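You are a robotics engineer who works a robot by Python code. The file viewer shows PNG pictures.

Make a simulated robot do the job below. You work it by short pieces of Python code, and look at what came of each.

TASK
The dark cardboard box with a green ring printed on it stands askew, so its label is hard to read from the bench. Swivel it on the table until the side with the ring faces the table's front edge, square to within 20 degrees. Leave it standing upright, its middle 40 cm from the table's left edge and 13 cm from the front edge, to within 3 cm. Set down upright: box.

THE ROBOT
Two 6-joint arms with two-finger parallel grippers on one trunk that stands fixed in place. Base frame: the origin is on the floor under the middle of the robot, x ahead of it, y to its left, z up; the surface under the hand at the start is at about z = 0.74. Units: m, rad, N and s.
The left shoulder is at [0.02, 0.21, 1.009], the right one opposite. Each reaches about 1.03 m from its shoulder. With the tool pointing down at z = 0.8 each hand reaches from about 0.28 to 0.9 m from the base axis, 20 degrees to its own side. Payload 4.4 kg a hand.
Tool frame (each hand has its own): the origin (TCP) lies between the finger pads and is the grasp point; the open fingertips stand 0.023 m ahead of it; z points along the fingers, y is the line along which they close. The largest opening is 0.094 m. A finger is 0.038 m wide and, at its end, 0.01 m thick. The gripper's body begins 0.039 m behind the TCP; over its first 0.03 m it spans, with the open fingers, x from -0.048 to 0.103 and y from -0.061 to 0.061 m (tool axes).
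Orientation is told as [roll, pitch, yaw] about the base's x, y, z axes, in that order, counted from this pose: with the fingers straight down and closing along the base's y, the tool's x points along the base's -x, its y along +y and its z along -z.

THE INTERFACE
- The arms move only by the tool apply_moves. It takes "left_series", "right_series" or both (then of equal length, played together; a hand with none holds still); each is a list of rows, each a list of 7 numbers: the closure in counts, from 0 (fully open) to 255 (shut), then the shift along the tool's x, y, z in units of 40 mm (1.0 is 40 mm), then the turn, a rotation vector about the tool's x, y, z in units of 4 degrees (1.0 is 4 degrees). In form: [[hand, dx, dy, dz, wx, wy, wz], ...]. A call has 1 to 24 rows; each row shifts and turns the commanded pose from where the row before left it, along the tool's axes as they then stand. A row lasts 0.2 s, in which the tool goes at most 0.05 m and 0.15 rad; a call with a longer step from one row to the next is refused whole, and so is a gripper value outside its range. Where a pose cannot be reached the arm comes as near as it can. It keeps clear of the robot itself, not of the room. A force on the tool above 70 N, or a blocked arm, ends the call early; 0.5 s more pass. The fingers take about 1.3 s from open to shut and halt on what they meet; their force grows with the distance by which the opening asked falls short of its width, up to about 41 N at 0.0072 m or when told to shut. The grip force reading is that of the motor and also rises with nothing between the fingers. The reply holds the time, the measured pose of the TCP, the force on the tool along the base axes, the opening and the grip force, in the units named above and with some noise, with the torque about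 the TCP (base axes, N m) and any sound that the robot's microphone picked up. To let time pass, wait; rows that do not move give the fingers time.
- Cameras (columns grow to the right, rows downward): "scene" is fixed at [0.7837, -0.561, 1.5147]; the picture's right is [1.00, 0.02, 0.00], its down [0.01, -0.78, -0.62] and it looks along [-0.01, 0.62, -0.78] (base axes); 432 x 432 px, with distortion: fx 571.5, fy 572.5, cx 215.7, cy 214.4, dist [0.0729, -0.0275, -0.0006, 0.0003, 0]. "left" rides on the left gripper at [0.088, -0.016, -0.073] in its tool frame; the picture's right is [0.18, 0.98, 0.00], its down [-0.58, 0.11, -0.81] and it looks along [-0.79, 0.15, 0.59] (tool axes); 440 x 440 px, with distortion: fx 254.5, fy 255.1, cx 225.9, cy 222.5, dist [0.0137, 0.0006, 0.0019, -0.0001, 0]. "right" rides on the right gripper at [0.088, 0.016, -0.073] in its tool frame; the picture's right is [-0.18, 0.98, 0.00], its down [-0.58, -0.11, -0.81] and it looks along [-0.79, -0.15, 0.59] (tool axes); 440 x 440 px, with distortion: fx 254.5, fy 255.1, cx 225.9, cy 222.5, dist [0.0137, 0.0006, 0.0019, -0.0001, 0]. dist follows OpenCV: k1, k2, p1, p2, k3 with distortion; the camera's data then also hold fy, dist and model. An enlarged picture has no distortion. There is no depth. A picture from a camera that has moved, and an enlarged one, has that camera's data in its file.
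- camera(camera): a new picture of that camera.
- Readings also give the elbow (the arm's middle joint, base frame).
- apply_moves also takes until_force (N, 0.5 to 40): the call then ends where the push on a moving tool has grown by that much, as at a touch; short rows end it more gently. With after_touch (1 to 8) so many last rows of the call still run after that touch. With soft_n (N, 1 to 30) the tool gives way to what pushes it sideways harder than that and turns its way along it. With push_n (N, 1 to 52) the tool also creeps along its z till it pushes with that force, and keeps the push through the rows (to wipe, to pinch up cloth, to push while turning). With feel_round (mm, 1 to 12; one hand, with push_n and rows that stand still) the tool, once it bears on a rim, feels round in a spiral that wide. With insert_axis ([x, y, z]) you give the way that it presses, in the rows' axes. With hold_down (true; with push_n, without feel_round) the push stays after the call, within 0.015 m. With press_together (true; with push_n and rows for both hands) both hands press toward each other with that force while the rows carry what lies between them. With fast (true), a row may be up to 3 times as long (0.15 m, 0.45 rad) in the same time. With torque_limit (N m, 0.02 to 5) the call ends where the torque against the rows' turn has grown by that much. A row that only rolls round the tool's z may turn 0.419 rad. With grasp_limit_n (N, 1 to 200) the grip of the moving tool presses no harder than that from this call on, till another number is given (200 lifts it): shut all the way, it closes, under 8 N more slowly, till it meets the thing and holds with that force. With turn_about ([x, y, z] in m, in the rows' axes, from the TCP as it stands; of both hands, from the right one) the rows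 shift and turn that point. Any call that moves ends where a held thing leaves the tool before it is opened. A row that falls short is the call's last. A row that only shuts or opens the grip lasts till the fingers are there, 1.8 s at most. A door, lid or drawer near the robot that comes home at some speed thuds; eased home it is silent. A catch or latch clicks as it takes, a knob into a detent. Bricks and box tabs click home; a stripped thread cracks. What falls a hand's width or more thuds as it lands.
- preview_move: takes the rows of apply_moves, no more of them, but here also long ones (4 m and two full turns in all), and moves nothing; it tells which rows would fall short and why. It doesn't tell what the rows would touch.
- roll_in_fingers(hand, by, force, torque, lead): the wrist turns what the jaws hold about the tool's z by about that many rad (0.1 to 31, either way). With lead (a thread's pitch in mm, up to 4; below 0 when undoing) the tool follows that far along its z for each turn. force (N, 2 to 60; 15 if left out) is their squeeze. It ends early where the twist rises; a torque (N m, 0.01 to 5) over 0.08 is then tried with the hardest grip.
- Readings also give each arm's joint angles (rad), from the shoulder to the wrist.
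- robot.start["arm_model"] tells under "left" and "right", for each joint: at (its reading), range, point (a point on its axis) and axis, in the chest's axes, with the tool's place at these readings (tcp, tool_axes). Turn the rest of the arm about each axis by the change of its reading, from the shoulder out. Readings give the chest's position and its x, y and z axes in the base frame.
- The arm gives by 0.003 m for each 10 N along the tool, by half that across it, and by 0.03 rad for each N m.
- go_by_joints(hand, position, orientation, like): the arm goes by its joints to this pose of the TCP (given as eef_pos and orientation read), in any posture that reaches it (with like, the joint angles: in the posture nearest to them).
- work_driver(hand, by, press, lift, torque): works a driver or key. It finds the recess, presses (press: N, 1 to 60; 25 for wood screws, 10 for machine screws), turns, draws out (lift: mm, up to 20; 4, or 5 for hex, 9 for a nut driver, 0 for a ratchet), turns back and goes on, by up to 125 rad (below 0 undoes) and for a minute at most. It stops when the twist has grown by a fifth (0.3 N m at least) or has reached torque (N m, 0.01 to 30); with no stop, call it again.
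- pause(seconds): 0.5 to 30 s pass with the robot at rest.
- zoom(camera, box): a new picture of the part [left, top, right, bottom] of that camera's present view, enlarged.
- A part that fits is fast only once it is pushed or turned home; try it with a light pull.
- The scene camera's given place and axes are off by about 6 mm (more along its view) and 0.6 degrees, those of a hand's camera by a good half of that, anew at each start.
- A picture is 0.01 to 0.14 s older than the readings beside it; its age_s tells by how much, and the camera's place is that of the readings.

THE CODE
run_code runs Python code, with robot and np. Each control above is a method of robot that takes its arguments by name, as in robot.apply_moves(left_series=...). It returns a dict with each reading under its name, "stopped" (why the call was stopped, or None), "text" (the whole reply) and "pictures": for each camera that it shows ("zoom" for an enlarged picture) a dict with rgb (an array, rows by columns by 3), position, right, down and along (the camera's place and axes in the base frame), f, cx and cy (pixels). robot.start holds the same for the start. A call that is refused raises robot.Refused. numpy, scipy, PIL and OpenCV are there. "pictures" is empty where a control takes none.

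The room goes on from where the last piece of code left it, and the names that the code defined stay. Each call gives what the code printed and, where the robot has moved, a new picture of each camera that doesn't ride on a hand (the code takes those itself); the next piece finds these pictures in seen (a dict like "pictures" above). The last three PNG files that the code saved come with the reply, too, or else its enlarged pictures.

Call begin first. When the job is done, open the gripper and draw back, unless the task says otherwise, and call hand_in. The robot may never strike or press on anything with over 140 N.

Request:
begin()

```text
The code runs in /workdir/runs/start0.
t: 0.0
left_eef_pos: [0.5788, 0.2592, 0.9764]
left_orientation: [0.0, -0.002, -0.001]
left_wrist_force: [-0.1, 0.4, 0.1]
left_torque: [-0.01, -0.01, 0.0]
left_opening: 0.094
left_gripper_force: 0.0
left_joint angles: [-0.117, 0.501, 0.0, 1.95, -0.496, 0.798, 0.485]
left_elbow: [0.2803, 0.3141, 1.3862]
right_eef_pos: [0.6062, -0.3278, 1.0645]
right_orientation: [0.0, -0.001, -0.001]
right_wrist_force: [0.3, 0.1, -0.4]
right_torque: [-0.01, -0.01, -0.04]
right_opening: 0.094
right_gripper_force: 0.0
right_joint angles: [-0.056, 0.442, 0.0, 1.71, -0.407, 1.047, 0.272]
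right_elbow: [0.2585, -0.3322, 1.3954]
chest position: [-0.0004, -0.0, 1.0084]
chest axes: [[1.0, 0.0, 0.0], [0.0, 1.0, 0.0], [0.0, 0.0, 1.0]]
at 0 s; pictures: scene
```

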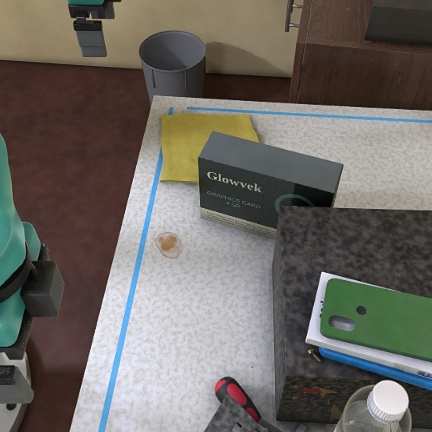

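```python
from PIL import Image
import cv2, json
def save(p,name,scale=2):
    im=Image.fromarray(np.asarray(p['rgb']).astype(np.uint8))
    im=im.resize((im.width*scale,im.height*scale),Image.LANCZOS); im.save(name)
P={}
for c in ['scene','left','right']:
    r=robot.camera(camera=c)
    p=r['pictures'][c]; P[c]=p
    save(p,c+'.png')
    print(c,{k:v for k,v in p.items() if k!='rgb'})
print(robot.start.keys())
print(robot.start['arm_model'])
```

```text
scene {'position': array([ 0.7837, -0.561 ,  1.5147]), 'right': array([0.9999, 0.0154, 0.    ]), 'down': array([ 0.012 , -0.7812, -0.6241]), 'along': array([-0.0096,  0.624 , -0.7813]), 'f': 571.5, 'cx': 215.7, 'cy': 214.4, 'fy': 572.5, 'dist': array([ 0.0729, -0.0275, -0.0006,  0.0003,  0.    ]), 'model': 'radial', 'age_s': 0.094}
left {'position': array([0.4906, 0.2429, 1.0493]), 'right': array([-1.830e-01,  9.831e-01,  3.000e-04]), 'down': array([0.5812, 0.1079, 0.8066]), 'along': array([ 0.793 ,  0.1478, -0.5911]), 'f': 254.5, 'cx': 225.9, 'cy': 222.5, 'fy': 255.1, 'dist': array([ 0.0137,  0.0006,  0.0019, -0.0001,  0.    ]), 'model': 'radial', 'age_s': 0.086}
right {'position': array([ 0.5183, -0.3117,  1.1369]), 'right': array([ 0.1836,  0.983 , -0.0018]), 'down': array([ 0.5814, -0.1072,  0.8066]), 'along': array([ 0.7926, -0.1491, -0.5912]), 'f': 254.5, 'cx': 225.9, 'cy': 222.5, 'fy': 255.1, 'dist': array([ 0.0137,  0.0006,  0.0019, -0.0001,  0.    ]), 'model': 'radial', 'age_s': 0.073}
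dict_keys(['stopped', 'text', 't', 'left_eef_pos', 'left_orientation', 'left_wrist_force', 'left_torque', 'left_opening', 'left_gripper_force', 'left_joint angles', 'left_elbow', 'right_eef_pos', 'right_orientation', 'right_wrist_force', 'right_torque', 'right_opening', 'right_gripper_force', 'right_joint angles', 'right_elbow', 'chest position', 'chest axes', 'pictures', 'arm_model'])
{'left': {'at': [-0.11729, 0.50073, 0.0, 1.94936, -0.49532, 0.79727, 0.4852], 'range': [[-2.25147, 2.25147], [-1.46608, 2.05949], [0.0, 0.0], [0.03491, 2.56563], [-2.86234, 2.86234], [-2.00713, 2.00713], [-3.00197, 3.00197]], 'point': [[0.02, 0.1484, -0.1677], [0.02, 0.2096, 0.0], [0.0869, 0.2444, 0.1183], [0.2787, 0.3149, 0.3773], [0.3851, 0.2808, 0.3204], [0.5776, 0.2591, 0.1446], [0.5776, 0.259, 0.0746]], 'axis': [[0.0, 0.3429, 0.9394], [0.1171, 0.9329, -0.3405], [0.0, 0.0, 0.0], [0.1171, 0.9329, -0.3405], [-0.6334, 0.3342, 0.698], [0.4665, 0.8845, -0.0002], [-0.0008, 0.0007, 1.0]], 'slides': [False, False, False, False, False, False, False], 'tcp': [0.5777, 0.2589, -0.0324], 'tool_axes': [[-1.0, 0.0002, -0.0008], [0.0002, 1.0, -0.0007], [0.0008, -0.0007, -1.0]]}, 'right': {'at': [-0.05585, 0.44192, 0.0, 1.71112, -0.40666, 1.04632, 0.27175], 'range': [[-2.25147, 2.25147], [-1.46608, 2.05949], [0.0, 0.0], [0.03491, 2.56563], [-2.86234, 2.86234], [-2.00713, 2.00713], [-3.00197, 3.00197]], 'point': [[0.02, -0.1484, -0.1677], [0.02, -0.2096, 0.0], [0.0799, -0.25, 0.1203], [0.2567, -0.3361, 0.3851], [0.378, -0.3191, 0.3584], [0.607, -0.3286, 0.2323], [0.6071, -0.3286, 0.1623]], 'axis': [[0.0, 0.3429, -0.9394], [-0.0558, 0.9379, 0.3424], [0.0, 0.0, 0.0], [-0.0558, 0.9379, 0.3424], [0.8339, 0.2324, -0.5006], [-0.2685, 0.9633, 0.0], [0.0002, 0.0, -1.0]], 'slides': [False, False, False, False, False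, False, False], 'tcp': [0.6071, -0.3286, 0.0553], 'tool_axes': [[-1.0, -0.0001, -0.0002], [-0.0001, 1.0, 0.0], [0.0002, 0.0, -1.0]]}}
at 0 s; pictures: scene.png, left.png, right.png
```

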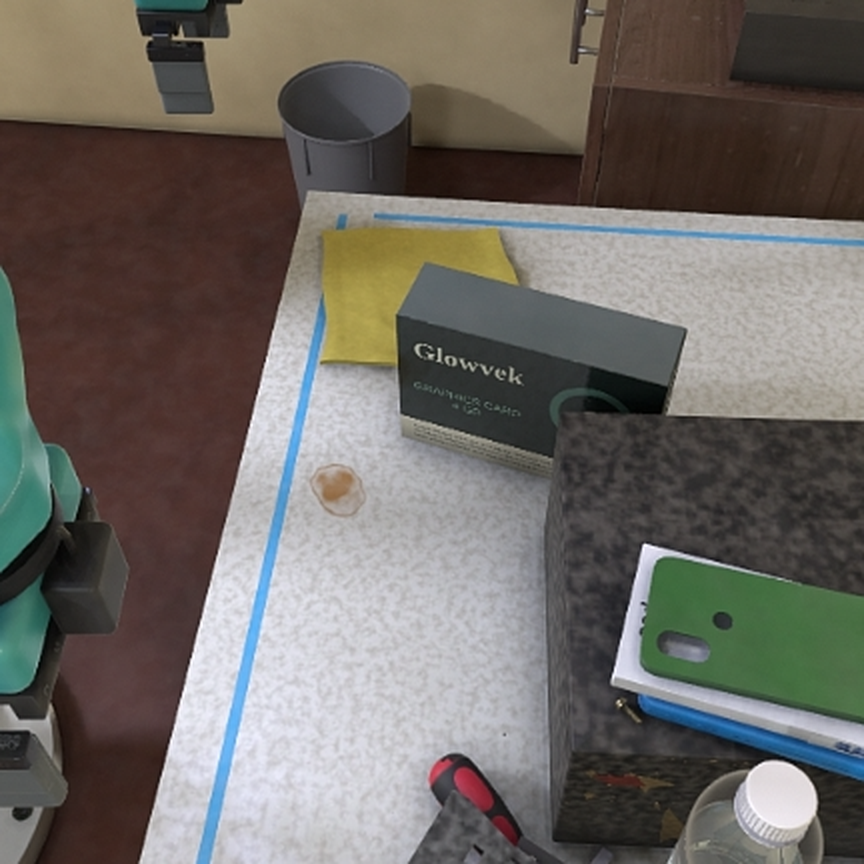

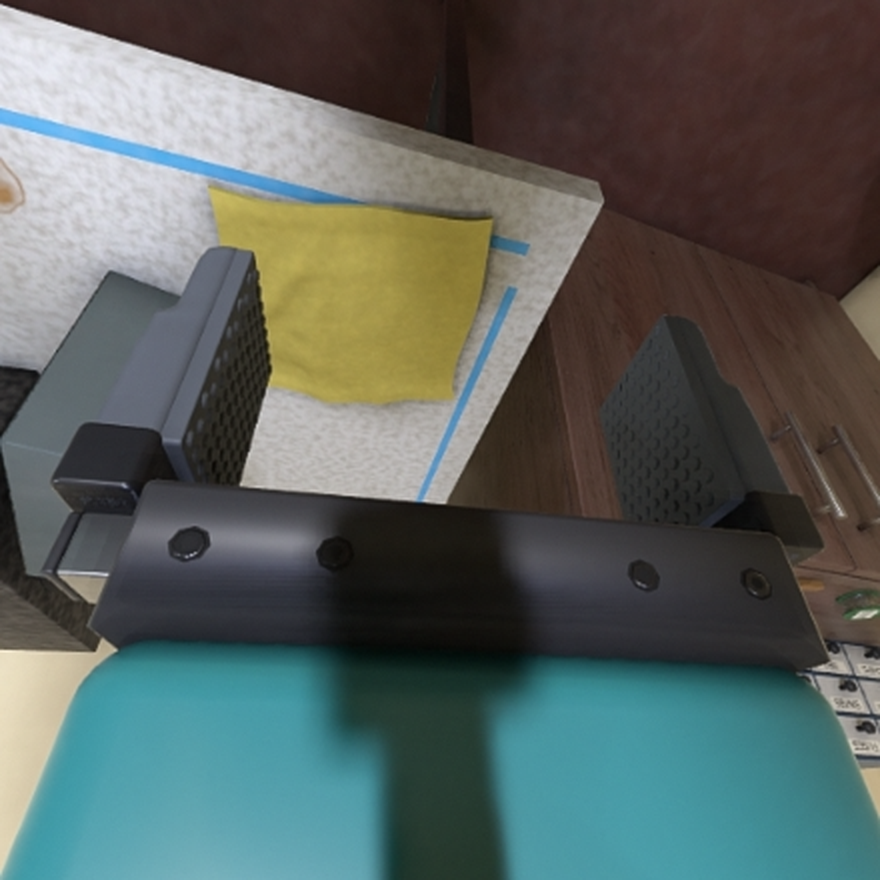

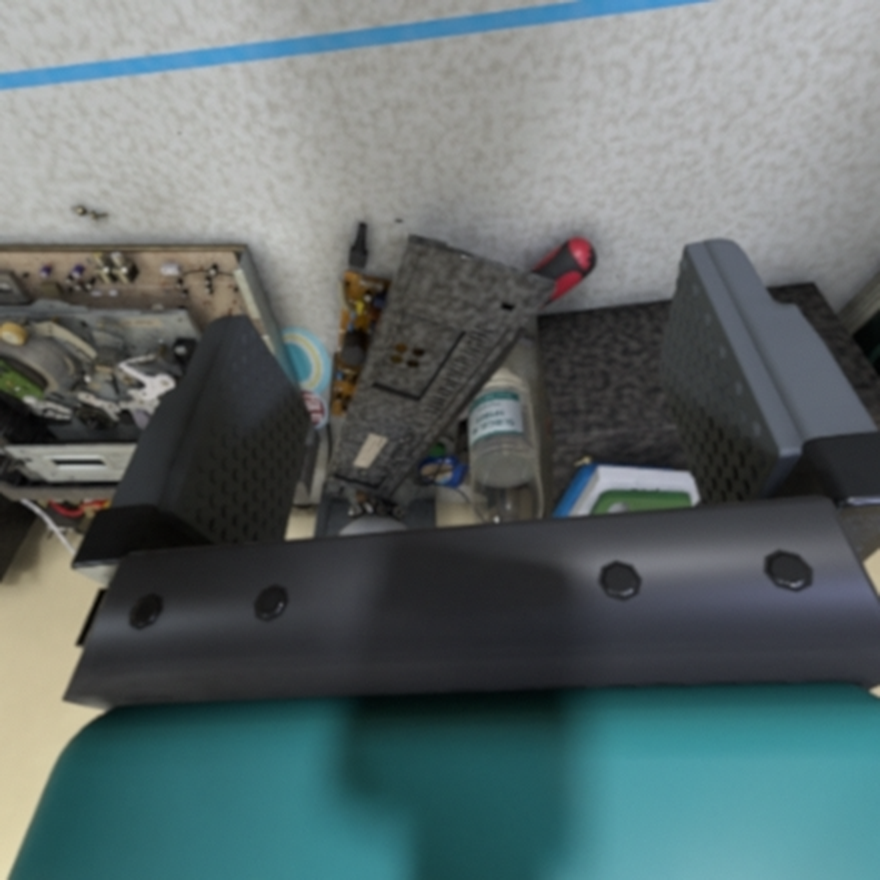

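```python
def ray(p,u,v):
    f=p['f']; fy=p.get('fy',f)
    K=np.array([[f,0,p['cx']],[0,fy,p['cy']],[0,0,1]])
    d=p.get('dist',None)
    d=np.zeros(5) if d is None else np.array(d)
    xy=cv2.undistortPoints(np.array([[[u,v]]],float),K,d)[0,0]
    r=xy[0]*np.array(p['right'])+xy[1]*np.array(p['down'])+np.array(p['along'])
    return np.array(p['position']),r/np.linalg.norm(r)
def onz(p,u,v,z=0.74):
    o,r=ray(p,u,v); return o+r*(z-o[2])/r[2]
def proj(p,X):
    X=np.array(X,float)-p['position']
    c=np.array([X@p['right'],X@p['down'],X@p['along']])
    f=p['f']; fy=p.get('fy',f)
    K=np.array([[f,0,p['cx']],[0,fy,p['cy']],[0,0,1]])
    d=p.get('dist',None)
    d=np.zeros(5) if d is None else np.array(d)
    return cv2.projectPoints(c[None],np.zeros(3),np.zeros(3),K,d)[0][0,0]
def tri(*a):
    A=np.zeros((3,3));b=np.zeros(3);rs=[]
    for p,u,v in a:
        o,r=ray(p,u,v);M=np.eye(3)-np.outer(r,r);A+=M;b+=M@o;rs.append((o,M))
    X=np.linalg.solve(A,b)
    return X,[round(float(np.linalg.norm(M@(X-o))),4) for o,M in rs]
np.set_printoptions(precision=4,suppress=True)
h=lambda u,v:((u+.5)/2-.5,(v+.5)/2-.5)
S=P['scene'];L=P['left'];R=P['right']
for n,uv in dict(corner=(307,191),front=(140,862),left=(862,219),bfl=(402,436),bb=(551,477),blk=(553,840),blk2=(545,520),stain=(338,488)).items():
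    print(n,onz(S,*h(*uv)))
print('corner',tri((S,*h(307,191)),(L,*h(603,203))))
print('cloth',tri((S,*h(323,229)),(L,*h(493,220))))
print('cloth',tri((S,*h(321,362)),(L,*h(208,184))))
print('tape',tri((S,*h(375,216)),(L,*h(512,288))))
print('tape',tri((S,*h(343,214)),(L,*h(529,249))))
print('boxtop',tri((S,*h(397,315)),(L,*h(110,271))))
z=robot.zoom(camera='scene',box=[180,110,360,290])
save(z['pictures']['zoom'],'z.png',2)
print({k:v for k,v in z['pictures']['zoom'].items() if k!='rgb'},z['pictures']['zoom']['rgb'].shape)
```

```text
corner [0.64   0.3709 0.74  ]
front [ 0.5872 -0.31    0.74  ]
left [1.201  0.3335 0.74  ]
bfl [0.7485 0.0499 0.74  ]
bb [0.8749 0.0081 0.74  ]
blk [ 0.8606 -0.2924  0.74  ]
blk2 [ 0.8678 -0.0353  0.74  ]
stain [ 0.6969 -0.0059  0.74  ]
corner (array([0.639 , 0.3669, 0.7412]), [0.0021, 0.0021])
cloth (array([0.66  , 0.3018, 0.7471]), [0.0031, 0.0031])
cloth (array([0.6707, 0.1291, 0.7438]), [0.0025, 0.0025])
tape (array([0.7107, 0.3292, 0.7409]), [0.0027, 0.0027])
tape (array([0.6781, 0.3316, 0.7412]), [0.0026, 0.0026])
boxtop (array([0.7201, 0.0997, 0.8125]), [0.0296, 0.0296])
{'position': array([ 0.7837, -0.561 ,  1.5147]), 'right': array([0.9999, 0.0154, 0.    ]), 'down': array([ 0.012 , -0.7812, -0.6241]), 'along': array([-0.0096,  0.624 , -0.7813]), 'f': 1376.6, 'cx': 85.9, 'cy': 250.3, 'age_s': 0.094} (432, 432, 3)
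at 0 s; pictures: z.png
```

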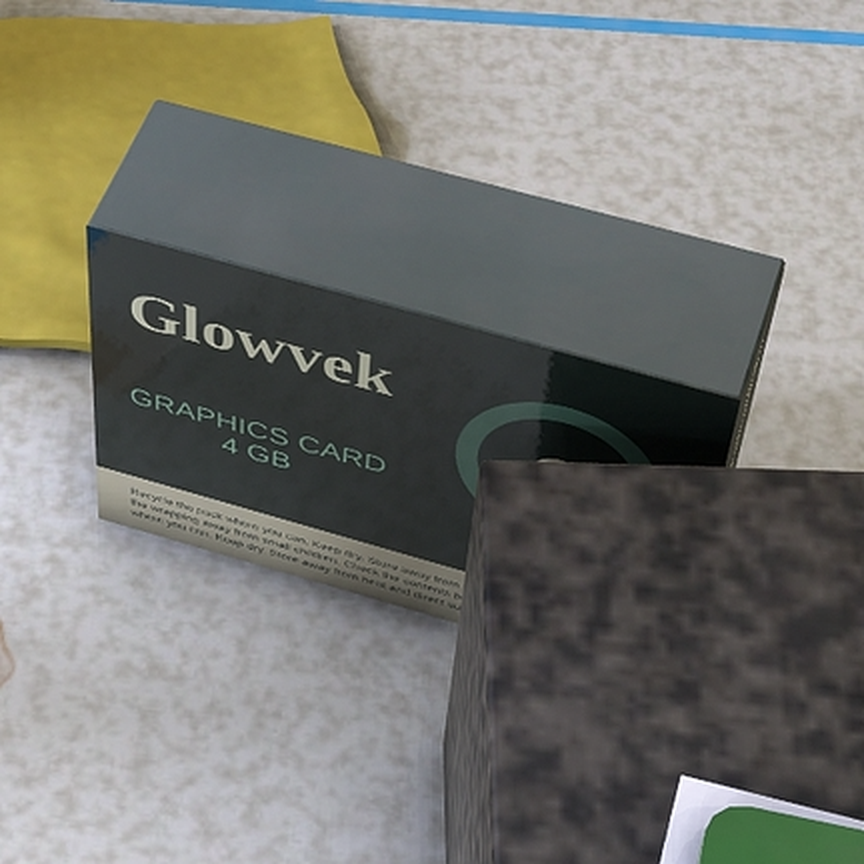

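```python
Z=z['pictures']['zoom']
b0=onz(Z,*h(99,518)); print(b0, onz(Z,*h(455,622)))
for H in [0.12,0.13,0.14,0.15,0.16,0.17]:
    c=[onz(Z,*h(*uv),z=0.74+H) for uv in [(87,226),(157,100),(784,260),(741,399)]]
    print(H,np.array(c)[:,:2].ravel(),np.linalg.norm(c[0]-c[1]),np.linalg.norm(c[2]-c[1]),np.degrees(np.arctan2(*(c[2]-c[1])[[1,0]])))
for H in [0.12,0.15,0.18,0.2,0.22,0.25]:
    print(H,onz(S,*h(562,412),z=.74+H),onz(S,*h(573,752),z=.74+H))
print(onz(R,*h(813,283)),onz(R,*h(541,316)))
```

```text
[0.748  0.0496 0.74  ] [0.8734 0.0054 0.74  ]
0.12 [0.7457 0.0779 0.7677 0.1386 0.9743 0.0659 0.9534 0.0056] 0.06457523965061275 0.2190003147298456 -19.37767700169641
0.13 [ 0.7462  0.0681  0.7679  0.1279  0.9714  0.0564  0.9508 -0.003 ] 0.06358890637353003 0.2156552663912196 -19.37767700169642
0.14 [ 0.7468  0.0584  0.7682  0.1172  0.9684  0.0468  0.9482 -0.0117] 0.06260257309644708 0.21231021805259356 -19.3776770016964
0.15 [ 0.7474  0.0486  0.7684  0.1065  0.9655  0.0372  0.9456 -0.0203] 0.06161623981936429 0.20896516971396764 -19.3776770016964
0.16 [ 0.748   0.0389  0.7686  0.0959  0.9626  0.0276  0.943  -0.029 ] 0.060629906542281495 0.20562012137534152 -19.377677001696394
0.17 [ 0.7486  0.0291  0.7689  0.0852  0.9597  0.0181  0.9404 -0.0377] 0.05964357326519865 0.20227507303671552 -19.3776770016964
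0.12 [ 0.8718 -0.0203  0.86  ] [ 0.8634 -0.2823  0.86  ]
0.15 [ 0.8678 -0.045   0.89  ] [ 0.8597 -0.295   0.89  ]
0.18 [ 0.8638 -0.0698  0.92  ] [ 0.8561 -0.3078  0.92  ]
0.2 [ 0.8611 -0.0863  0.94  ] [ 0.8537 -0.3163  0.94  ]
0.22 [ 0.8584 -0.1028  0.96  ] [ 0.8512 -0.3248  0.96  ]
0.25 [ 0.8543 -0.1276  0.99  ] [ 0.8476 -0.3376  0.99  ]
[ 0.8632 -0.0419  0.74  ] [ 0.8557 -0.2871  0.74  ]
at 0 s; pictures: none, as the robot has not moved
```

```python
from scipy.spatial.transform import Rotation as Rot, Slerp
R0=np.diag([-1.,1,-1])
def Rof(o): return Rot.from_euler('xyz',o).as_matrix()@R0
last=robot.start
def pose(hand='left'):
    return np.array(last[hand+'_eef_pos']),Rof(last[hand+'_orientation'])
def rows_through(p0,Ra,poses,g):
    rows=[];p=p0;Rm=Ra
    for q,Rq in poses:
        d=Rm.T@(q-p)/0.04
        w=np.degrees(Rot.from_matrix(Rm.T@Rq).as_rotvec())/4
        rows.append([g,*map(float,d),*map(float,w)]);p=q;Rm=Rq
    return rows
def interp(p0,Ra,p1,Rb,step=0.03,astep=0.1):
    rv=Rot.from_matrix(Ra.T@Rb).as_rotvec()
    n=int(max(1,np.ceil(np.linalg.norm(p1-p0)/step),np.ceil(np.linalg.norm(rv)/astep)))
    return [(p0+(p1-p0)*i/n,Ra@Rot.from_rotvec(rv*i/n).as_matrix()) for i in range(1,n+1)]
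def show(r,hand='left'):
    print(r['stopped'],{k[len(hand)+1:]:r[k] for k in r if k.startswith(hand)})
def move(p1,o,g=0,hand='left',step=0.03,astep=0.1,**kw):
    global last
    p0,Ra=pose(hand)
    Rb=Rof(o) if np.ndim(o)==1 else o
    rows=rows_through(p0,Ra,interp(p0,Ra,np.array(p1,float),Rb,step,astep),g)
    for i in range(0,len(rows),24):
        last=robot.apply_moves(**{hand+'_series':rows[i:i+24]},**kw)
        if last['stopped']: break
    show(last,hand); return last
def cam(c,name=None,scale=2):
    p=robot.camera(camera=c)['pictures'][c]
    save(p,name or c+'.png',scale); return p
move([0.58,0.20,1.10],[0,0,0])
move([0.62,0.06,1.10],[0,0.25,0])
L1=cam('left')
```

```text
None {'eef_pos': [0.5798, 0.1992, 1.0994], 'orientation': [0.0, -0.002, -0.001], 'wrist_force': [0.1, 0.3, -0.1], 'torque': [0.01, -0.03, -0.02], 'opening': 0.094, 'gripper_force': 0.0, 'joint angles': [-0.293, 0.412, 0.0, 1.785, -0.382, 1.079, 0.497], 'elbow': [0.2345, 0.2902, 1.4176], "joints allow a turn about the tool's z of": [3.491, -2.443]}
None {'eef_pos': [0.6202, 0.0581, 1.1011], 'orientation': [0.0, 0.254, 0.002], 'wrist_force': [0.1, -0.3, 0.5], 'torque': [-0.01, 0.01, 0.0], 'opening': 0.094, 'gripper_force': 0.0, 'joint angles': [-0.447, 0.7, 0.0, 1.391, -0.194, 1.442, 0.557], 'elbow': [0.321, 0.1867, 1.367], "joints allow a turn about the tool's z of": [3.491, -2.443]}
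at 3 s; pictures: scene, left.png
```

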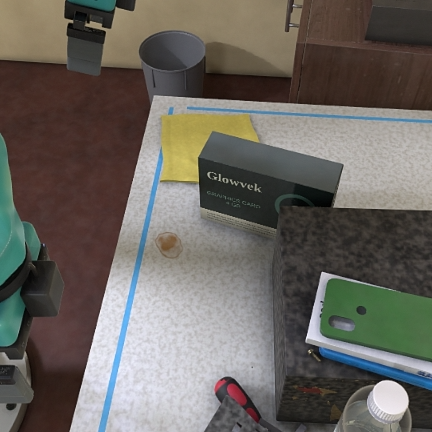

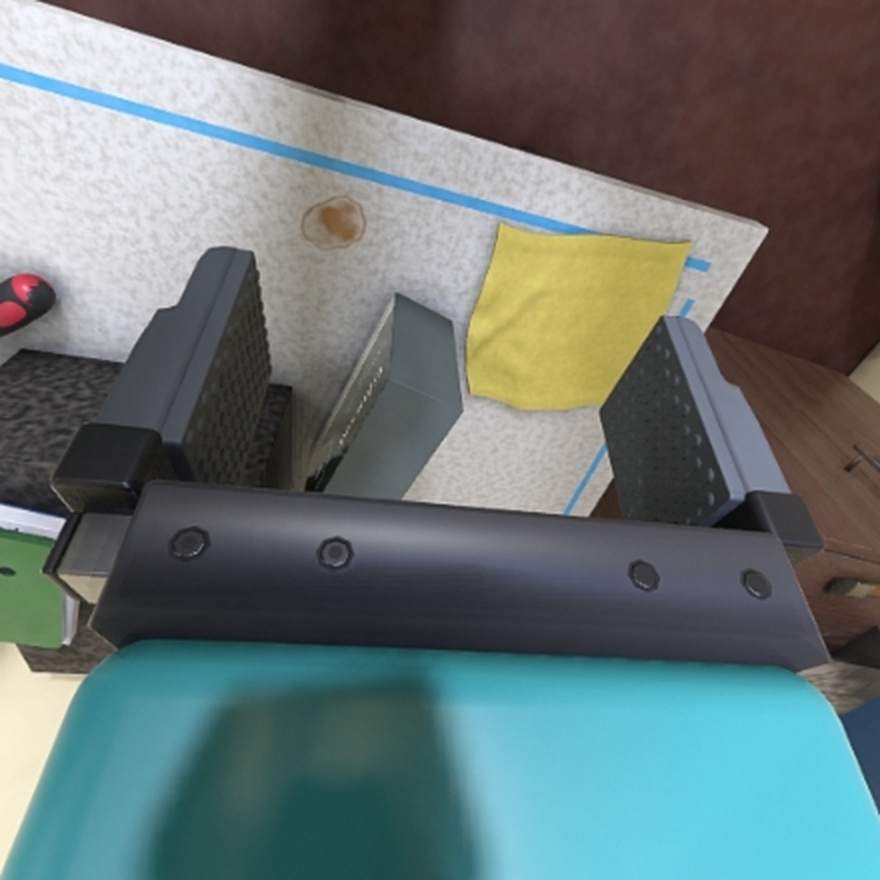

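```python
print('corner',onz(L1,*h(768,229)),tri((S,*h(307,191)),(L1,*h(768,229)),(L,*h(603,203))))
print('front',onz(L1,*h(45,2)),onz(L1,*h(400,117)))
print('left',onz(L1,*h(590,517)),onz(L,*h(448,502)),onz(L,*h(530,350)))
print('b0',onz(L1,*h(397,293)),onz(L1,*h(453,322)),tri((Z,*h(99,518)),(L1,*h(397,293))))
print('t0',tri((Z,*h(87,226)),(L1,*h(389,379))))
print('t1',tri((Z,*h(157,100)),(L1,*h(463,410))))
print('cloth',[onz(L1,*h(*uv)) for uv in [(499,222),(485,275),(468,330),(470,393),(530,410)]])
print('blk',onz(L1,*h(292,387)),onz(L1,*h(20,350)),'screwdr',onz(L1,*h(55,292),.75))
print('stain',onz(L1,*h(335,222)))
c=np.array([0.8565,0.043]);a=np.radians(-19.4);u=np.array([np.cos(a),np.sin(a)])
p0,Ra=pose()
for off,pitch in [(0,0),(0,-.3),(0.03,0),(0.03,-0.2),(0.05,0)]:
    g=np.r_[c-off*u,0.87]
    rows=rows_through(p0,Ra,[(g+[0,0,0.08],Rof([0,pitch,a])),(g,Rof([0,pitch,a]))],0)
    print(off,pitch,robot.preview_move(left_series=rows)['text'])
```

```text
corner [0.6362 0.3594 0.74  ] (array([0.6383, 0.3648, 0.7401]), [0.0044, 0.0048, 0.0011])
front [ 0.5891 -0.1994  0.74  ] [0.6097 0.0332 0.74  ]
left [1.0113 0.3329 0.74  ] [1.0199 0.3362 0.74  ] [0.7641 0.3586 0.74  ]
b0 [0.746  0.0463 0.74  ] [0.766  0.1025 0.74  ] (array([0.7468, 0.0471, 0.7416]), [0.0016, 0.0016])
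t0 (array([0.7463, 0.047 , 0.8902]), [0.0015, 0.0015])
t1 (array([0.7666, 0.1041, 0.8892]), [0.0029, 0.0029])
cloth [array([0.6697, 0.1246, 0.74  ]), array([0.7162, 0.1229, 0.74  ]), array([0.772 , 0.1185, 0.74  ]), array([0.8434, 0.1353, 0.74  ]), array([0.8553, 0.2054, 0.74  ])]
blk [ 0.8639 -0.0491  0.74  ] [ 0.8601 -0.2985  0.74  ] screwdr [ 0.7891 -0.2444  0.75  ]
stain [ 0.693  -0.0118  0.74  ]
0 0 left hand would fall short: row 1, 2 (row 1: the arm is stretched; short by 0.018 m and 0.035 rad; no clear posture reaches the last pose from here; it does with the tool turned by [0.227, -0.471, 0.0] rad about the base axes)
0 -0.3 every row is in reach
0.03 0 every row is in reach
0.03 -0.2 every row is in reach
0.05 0 every row is in reach
at 3 s; pictures: scene
```

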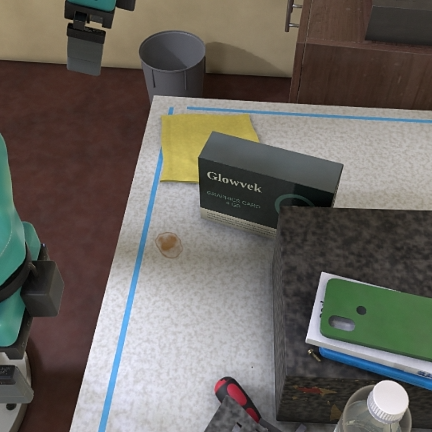

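```python
c=np.array([0.8555,0.0408]);off=0.035
g=np.r_[c-off*u,0.868]
move([0.76,0.07,1.0],[0,0,a])
move(g+[0,0,0.07],[0,0,a],step=0.02)
L2=cam('left')
z2=robot.zoom(camera='scene',box=[160,60,380,280])['pictures']['zoom'];save(z2,'z.png')
print(proj(L2,[0.7463,0.047,0.89])*2,proj(L2,[0.7666,0.1041,0.89])*2)
```

```text
None {'eef_pos': [0.7603, 0.0727, 0.9991], 'orientation': [-0.004, 0.001, -0.338], 'wrist_force': [-0.2, 0.1, 0.1], 'torque': [0.0, 0.0, 0.04], 'opening': 0.094, 'gripper_force': 0.0, 'joint angles': [-0.332, 0.956, 0.0, 1.129, -0.349, 1.199, 0.145], 'elbow': [0.402, 0.167, 1.2726], "joints allow a turn about the tool's z of": [3.142, -2.793]}
None {'eef_pos': [0.8222, 0.0538, 0.9383], 'orientation': [0.002, -0.001, -0.337], 'wrist_force': [-1.3, -0.4, 0.0], 'torque': [0.03, -0.01, 0.04], 'opening': 0.094, 'gripper_force': 0.1, 'joint angles': [-0.307, 1.21, 0.0, 0.752, -0.349, 1.306, 0.082], 'elbow': [0.4527, 0.1228, 1.1765], "joints allow a turn about the tool's z of": [2.967, -2.793]}
[ 349.9782 -106.2062] [690.9353 -13.8868]
at 6 s; pictures: scene, left.png, z.png
```

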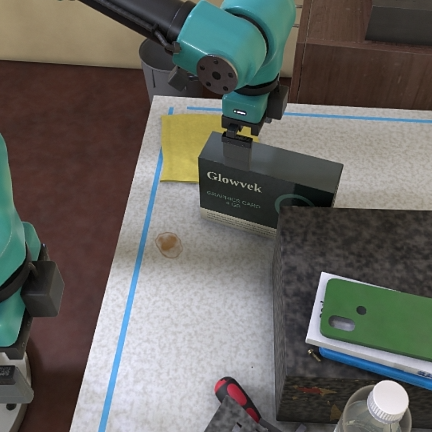

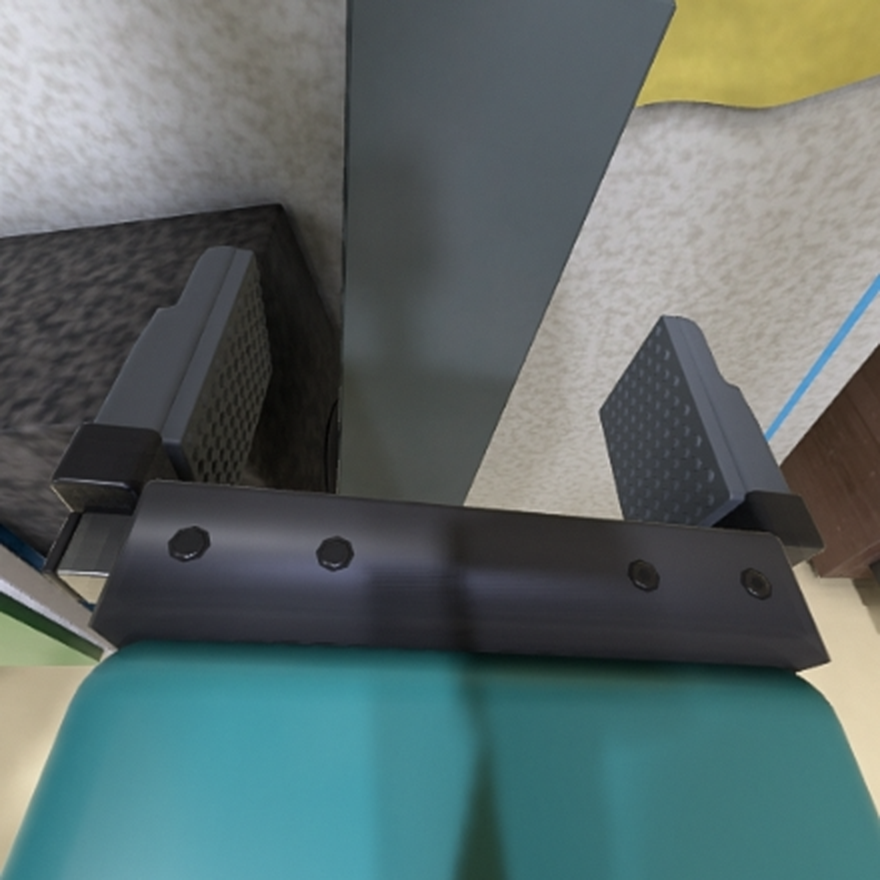

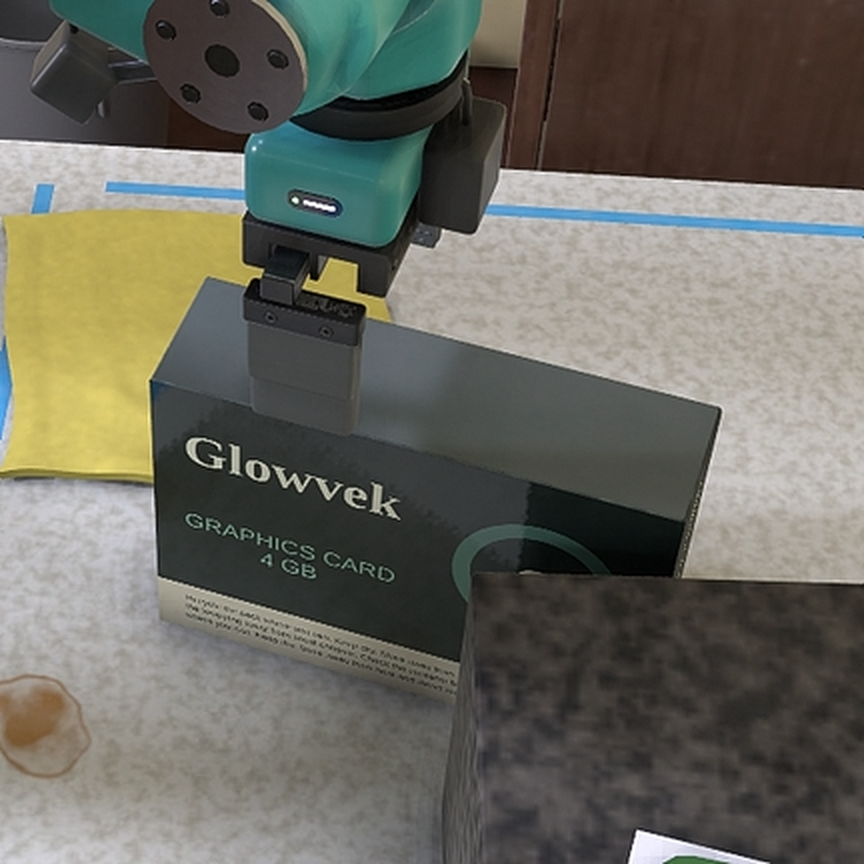

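```python
p0,Ra=pose()
for uv in [(349,2),(336,490),(674,8),(465,503)]:
    X=onz(L2,*h(*uv),z=0.89);print(X,Ra.T@(X-p0))
print('blk',onz(L2,*h(281,204)))
goal=np.array([0.7376,-0.0446]);aG=np.radians(-94.3)
def corners(cc,an):
    uu=np.array([np.cos(an),np.sin(an)]);vv=np.array([-uu[1],uu[0]])
    return np.array([cc+s*0.105*uu+t*0.031*vv for s,t in [(-1,-1),(1,-1),(1,1),(-1,1)]])
def outline(cc,an):
    k=corners(cc,an);return np.vstack([np.linspace(k[i],k[(i+1)%4],40) for i in range(4)])
blk=np.vstack([np.linspace([0.862,-0.042],[0.856,-0.29],80),np.linspace([0.862,-0.042],[1.1,-0.046],80)])
clo=np.vstack([np.linspace([0.668,0.124],[0.772,0.118],40),np.linspace([0.772,0.118],[0.843,0.135],40)])
from scipy.spatial.distance import cdist
way=[(c,a),(np.array([0.75,0.036]),a),(np.array([0.73,-0.01]),np.radians(-35)),(np.array([0.73,-0.04]),np.radians(-65)),(goal,aG)]
for (c0,a0),(c1,a1) in zip(way,way[1:]):
    for t in np.linspace(0,1,5):
        o=outline(c0+(c1-c0)*t,a0+(a1-a0)*t);print(round(cdist(o,blk).min(),3),round(cdist(o,clo).min(),3),end=' | ')
    print()
def tcp(cc,an,z=0.868): return np.r_[cc-off*np.array([np.cos(an),np.sin(an)]),z],Rof([0,0,an])
print(robot.preview_move(left_series=rows_through(p0,Ra,[tcp(*w) for w in way]+[tcp(goal,aG,1.0)],0))['text'])
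```

```text
[0.759  0.0425 0.89  ] [ 0.0559 -0.0316  0.0482]
[ 0.9239 -0.0176  0.89  ] [-0.1195 -0.0339  0.0484]
[0.7692 0.1016 0.89  ] [0.0659 0.0275 0.0483]
[0.9451 0.039  0.89  ] [-0.1209  0.0266  0.0485]
blk [ 0.8658 -0.049   0.74  ]
0.02 0.013 | 0.018 0.016 | 0.017 0.019 | 0.015 0.022 | 0.027 0.025 | 
0.027 0.025 | 0.029 0.03 | 0.029 0.036 | 0.026 0.042 | 0.028 0.049 | 
0.028 0.049 | 0.033 0.047 | 0.04 0.048 | 0.048 0.049 | 0.058 0.053 | 
0.058 0.053 | 0.066 0.052 | 0.076 0.053 | 0.087 0.055 | 0.093 0.059 | 
every row is in reach
at 6 s; pictures: scene
```

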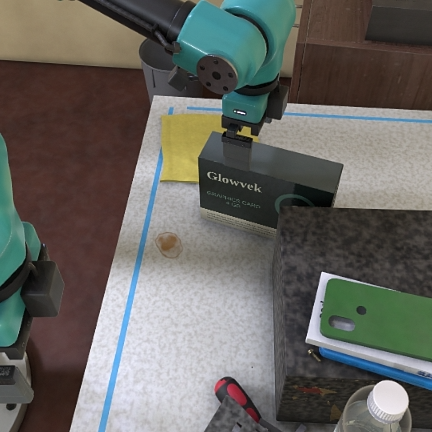

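```python
move([0.8217,0.0520,0.868],[0,0,a],step=0.01,until_force=8)
if not last['stopped']:
    last=robot.apply_moves(left_series=[[255,0,0,0,0,0,0]]*3,grasp_limit_n=22);print(last['text'])
    last=robot.pause(seconds=0.8);show(last)
L3=cam('left')
z2=robot.zoom(camera='scene',box=[160,80,380,300])['pictures']['zoom'];save(z2,'z.png')
```

```text
None {'eef_pos': [0.8205, 0.0515, 0.8675], 'orientation': [0.002, -0.001, -0.337], 'wrist_force': [0.1, -1.0, -0.3], 'torque': [0.02, -0.06, 0.03], 'opening': 0.094, 'gripper_force': 0.1, 'joint angles': [-0.281, 1.265, 0.0, 0.812, -0.367, 1.187, 0.103], 'elbow': [0.4604, 0.1259, 1.1468], "joints allow a turn about the tool's z of": [2.967, -2.793]}
t: 11.9
left_eef_pos: [0.8205, 0.0518, 0.8678]
left_orientation: [0.001, -0.001, -0.337]
left_wrist_force: [0.7, 0.9, -0.4]
left_mean force: [-0.03, 0.07, -0.01]
left_torque: [-0.01, -0.01, -0.02]
left_opening: 0.0614
left_gripper_force: 20.2
left_joint angles: [-0.279, 1.265, 0.0, 0.813, -0.367, 1.187, 0.101]
left_elbow: [0.4587, 0.1255, 1.1471]
right_eef_pos: [0.6061, -0.3279, 1.0644]
right_orientation: [0.0, -0.001, -0.001]
right_wrist_force: [1.0, 0.0, 0.1]
right_mean force: [-0.07, 0.01, 0.0]
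right_torque: [0.04, 0.01, -0.02]
right_opening: 0.094
right_gripper_force: 0.1
right_joint angles: [-0.056, 0.442, 0.0, 1.71, -0.407, 1.047, 0.272]
right_elbow: [0.2585, -0.3322, 1.3954]
left joints allow a turn about the tool's z of: [2.967, -2.793]
chest position: [-0.0004, -0.0, 1.0084]
chest axes: [[1.0, 0.0, 0.0], [0.0, 1.0, 0.0], [0.0, 0.0, 1.0]]
None {'eef_pos': [0.8205, 0.0518, 0.8678], 'orientation': [0.001, -0.001, -0.337], 'wrist_force': [0.6, 0.6, -0.2], 'mean force': [-0.11, 0.43, 0.22], 'torque': [-0.02, -0.01, 0.05], 'opening': 0.0614, 'gripper_force': 19.8, 'joint angles': [-0.279, 1.265, 0.0, 0.813, -0.367, 1.187, 0.101], 'elbow': [0.4587, 0.1255, 1.1471]}
at 13 s; pictures: scene, left.png, z.png
```

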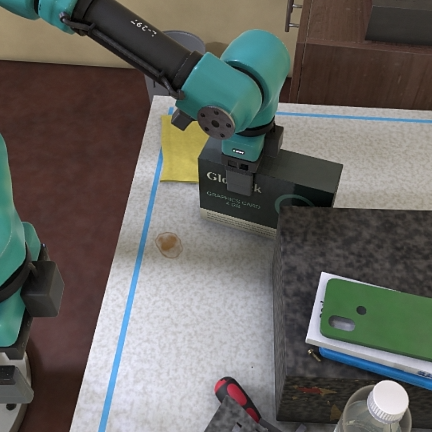

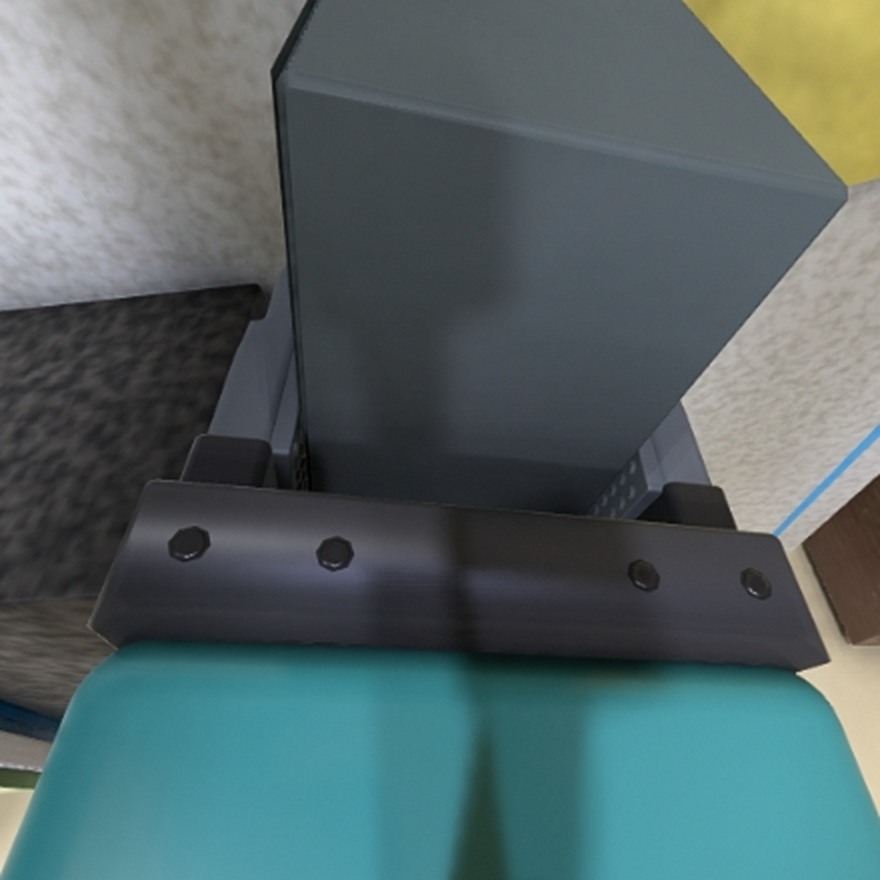

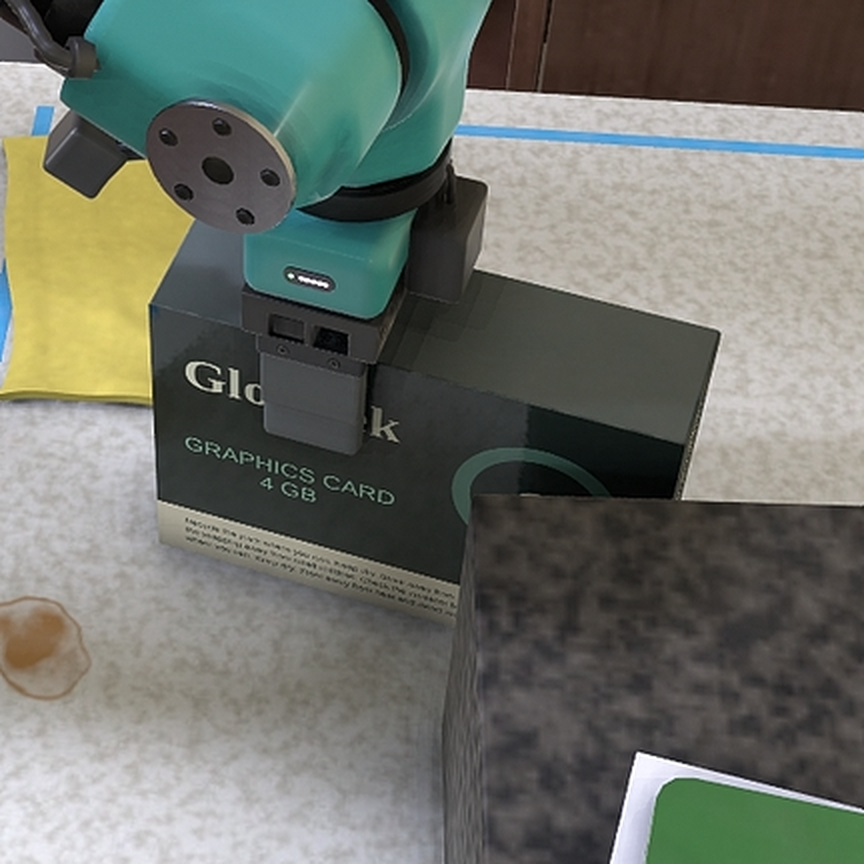

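```python
off=0.036
q,Rq=tcp(*way[1],z=0.8682)
move(q,Rq,g=255,step=0.005,until_force=12)
last=robot.pause(seconds=0.6);show(last)
L4=cam('left')
z2=robot.zoom(camera='scene',box=[120,80,340,300])['pictures']['zoom'];save(z2,'z.png')
```

```text
None {'eef_pos': [0.7182, 0.0468, 0.867], 'orientation': [0.001, 0.0, -0.337], 'wrist_force': [-0.5, 0.0, 2.4], 'torque': [0.01, 0.38, -0.06], 'opening': 0.0614, 'gripper_force': 19.8, 'joint angles': [-0.321, 1.012, 0.0, 1.421, -0.442, 0.874, 0.298], 'elbow': [0.4159, 0.1543, 1.2536], "joints allow a turn about the tool's z of": [3.316, -2.618]}
None {'eef_pos': [0.7182, 0.0468, 0.867], 'orientation': [0.0, -0.001, -0.338], 'wrist_force': [0.4, 0.7, 0.5], 'mean force': [0.04, 0.01, 0.12], 'torque': [-0.06, 0.04, 0.0], 'opening': 0.0614, 'gripper_force': 19.7, 'joint angles': [-0.321, 1.012, 0.0, 1.419, -0.438, 0.874, 0.295], 'elbow': [0.4174, 0.1606, 1.257]}
at 18 s; pictures: scene, left.png, z.png
```

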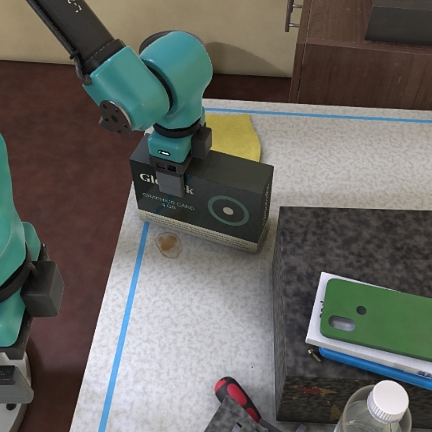

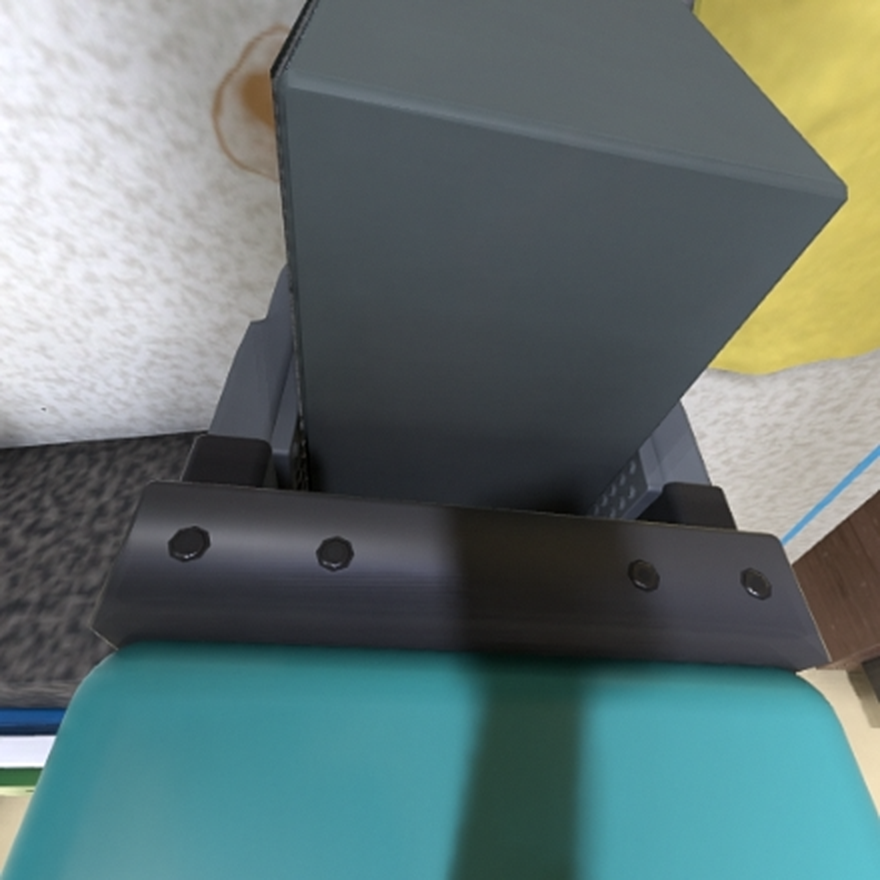

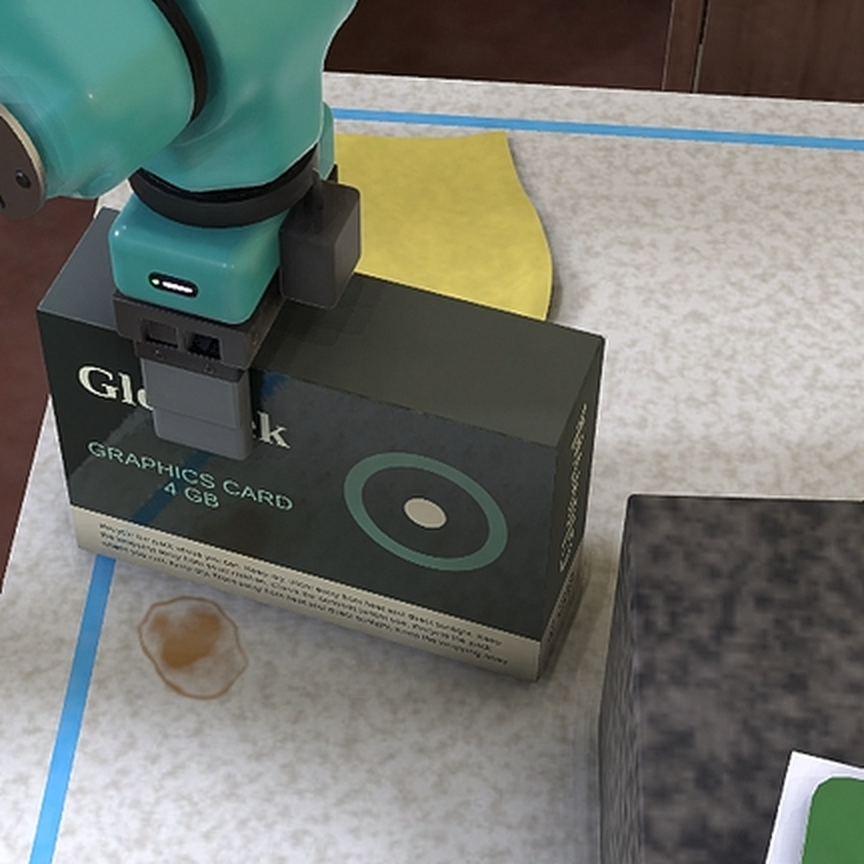

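```python
for w in way[2:]:
    q,Rq=tcp(*w,z=0.8683)
    move(q,Rq,g=255,step=0.005,astep=0.04,until_force=12)
    if last['stopped']: break
last=robot.pause(seconds=0.6);show(last)
L5=cam('left')
z2=robot.zoom(camera='scene',box=[100,130,340,370])['pictures']['zoom'];save(z2,'z.png')
```

```text
None {'eef_pos': [0.6992, 0.0121, 0.8683], 'orientation': [0.001, -0.003, -0.611], 'wrist_force': [-0.8, 0.6, 0.9], 'torque': [0.12, 0.17, -0.05], 'opening': 0.0614, 'gripper_force': 19.8, 'joint angles': [-0.375, 1.014, 0.0, 1.456, -0.44, 0.852, 0.086], 'elbow': [0.4093, 0.1399, 1.2586], "joints allow a turn about the tool's z of": [2.967, -2.793]}
None {'eef_pos': [0.7154, -0.0081, 0.8687], 'orientation': [0.001, 0.001, -1.136], 'wrist_force': [-0.6, 0.3, -0.6], 'torque': [-0.07, -0.04, 0.04], 'opening': 0.0614, 'gripper_force': 19.8, 'joint angles': [-0.391, 1.063, 0.0, 1.356, -0.415, 0.904, -0.456], 'elbow': [0.418, 0.123, 1.2458], "joints allow a turn about the tool's z of": [2.443, -3.316]}
None {'eef_pos': [0.7403, -0.0085, 0.8679], 'orientation': [0.0, -0.002, -1.646], 'wrist_force': [0.7, 0.7, 0.4], 'torque': [0.14, -0.06, -0.01], 'opening': 0.0614, 'gripper_force': 19.7, 'joint angles': [-0.379, 1.112, 0.0, 1.234, -0.396, 0.967, -1.012], 'elbow': [0.426, 0.1162, 1.2246], "joints allow a turn about the tool's z of": [1.92, -4.014]}
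None {'eef_pos': [0.7399, -0.0085, 0.8679], 'orientation': [0.0, -0.002, -1.646], 'wrist_force': [-1.4, 0.0, 0.8], 'mean force': [0.31, 0.11, -0.04], 'torque': [0.09, 0.0, -0.02], 'opening': 0.0614, 'gripper_force': 19.9, 'joint angles': [-0.379, 1.112, 0.0, 1.236, -0.396, 0.967, -1.012], 'elbow': [0.426, 0.1162, 1.2246]}
at 27 s; pictures: scene, left.png, z.png
```

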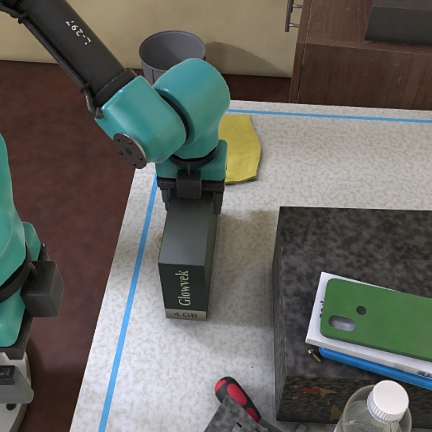

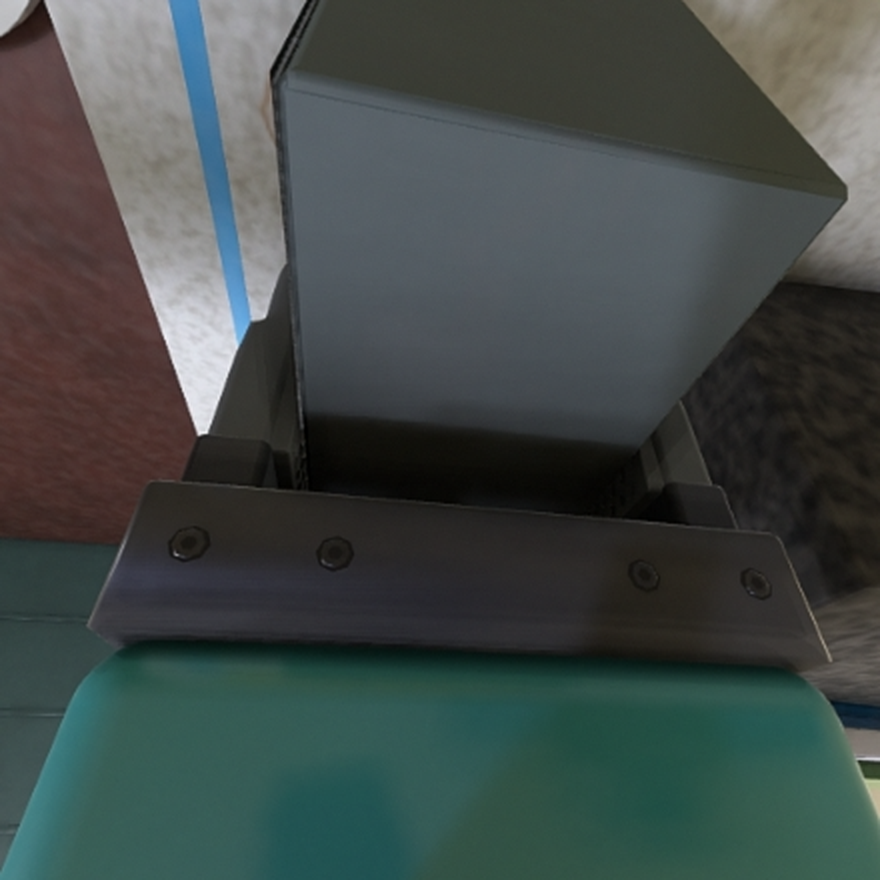

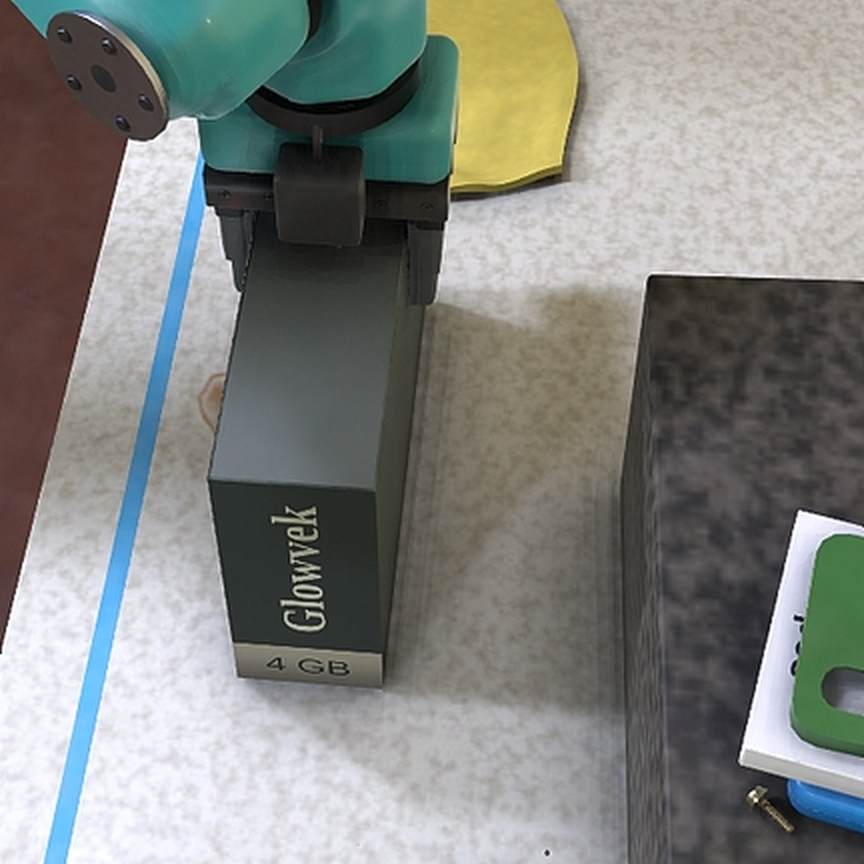

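```python
last=robot.apply_moves(left_series=[[0,0,0,0,0,0,0]]*3);show(last)
p0,Ra=pose()
if last['left_opening']>0.09:
    move([p0[0],p0[1],1.0],Ra,step=0.012)
    move([0.55,0.08,1.03],[0,0,-0.5],step=0.03)
L6=cam('left')
S6=cam('scene')
Z6=robot.zoom(camera='scene',box=[110,140,310,340])['pictures']['zoom'];save(Z6,'z.png')
```

```text
None {'eef_pos': [0.7399, -0.0085, 0.8679], 'orientation': [0.0, -0.002, -1.646], 'wrist_force': [0.3, 0.6, 0.4], 'mean force': [-0.24, 0.04, -0.18], 'torque': [-0.01, -0.01, -0.01], 'opening': 0.094, 'gripper_force': 0.1, 'joint angles': [-0.379, 1.112, 0.0, 1.236, -0.396, 0.967, -1.012], 'elbow': [0.426, 0.1162, 1.2246], "joints allow a turn about the tool's z of": [1.92, -4.014]}
None {'eef_pos': [0.7414, -0.0112, 1.0008], 'orientation': [0.0, -0.002, -1.646], 'wrist_force': [-0.2, 1.1, 0.2], 'torque': [-0.05, 0.01, 0.0], 'opening': 0.094, 'gripper_force': 0.1, 'joint angles': [-0.438, 0.997, 0.0, 1.119, -0.339, 1.199, -1.058], 'elbow': [0.3962, 0.1222, 1.2765], "joints allow a turn about the tool's z of": [1.92, -4.014]}
None {'eef_pos': [0.5488, 0.0821, 1.0297], 'orientation': [-0.001, 0.004, -0.499], 'wrist_force': [-0.1, 0.4, -1.3], 'torque': [-0.01, 0.02, 0.0], 'opening': 0.094, 'gripper_force': 0.0, 'joint angles': [-0.457, 0.522, 0.0, 1.93, -0.403, 0.892, 0.246], 'elbow': [0.2601, 0.231, 1.409], "joints allow a turn about the tool's z of": [3.142, -2.618]}
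at 34 s; pictures: scene, left.png, scene.png, z.png
```

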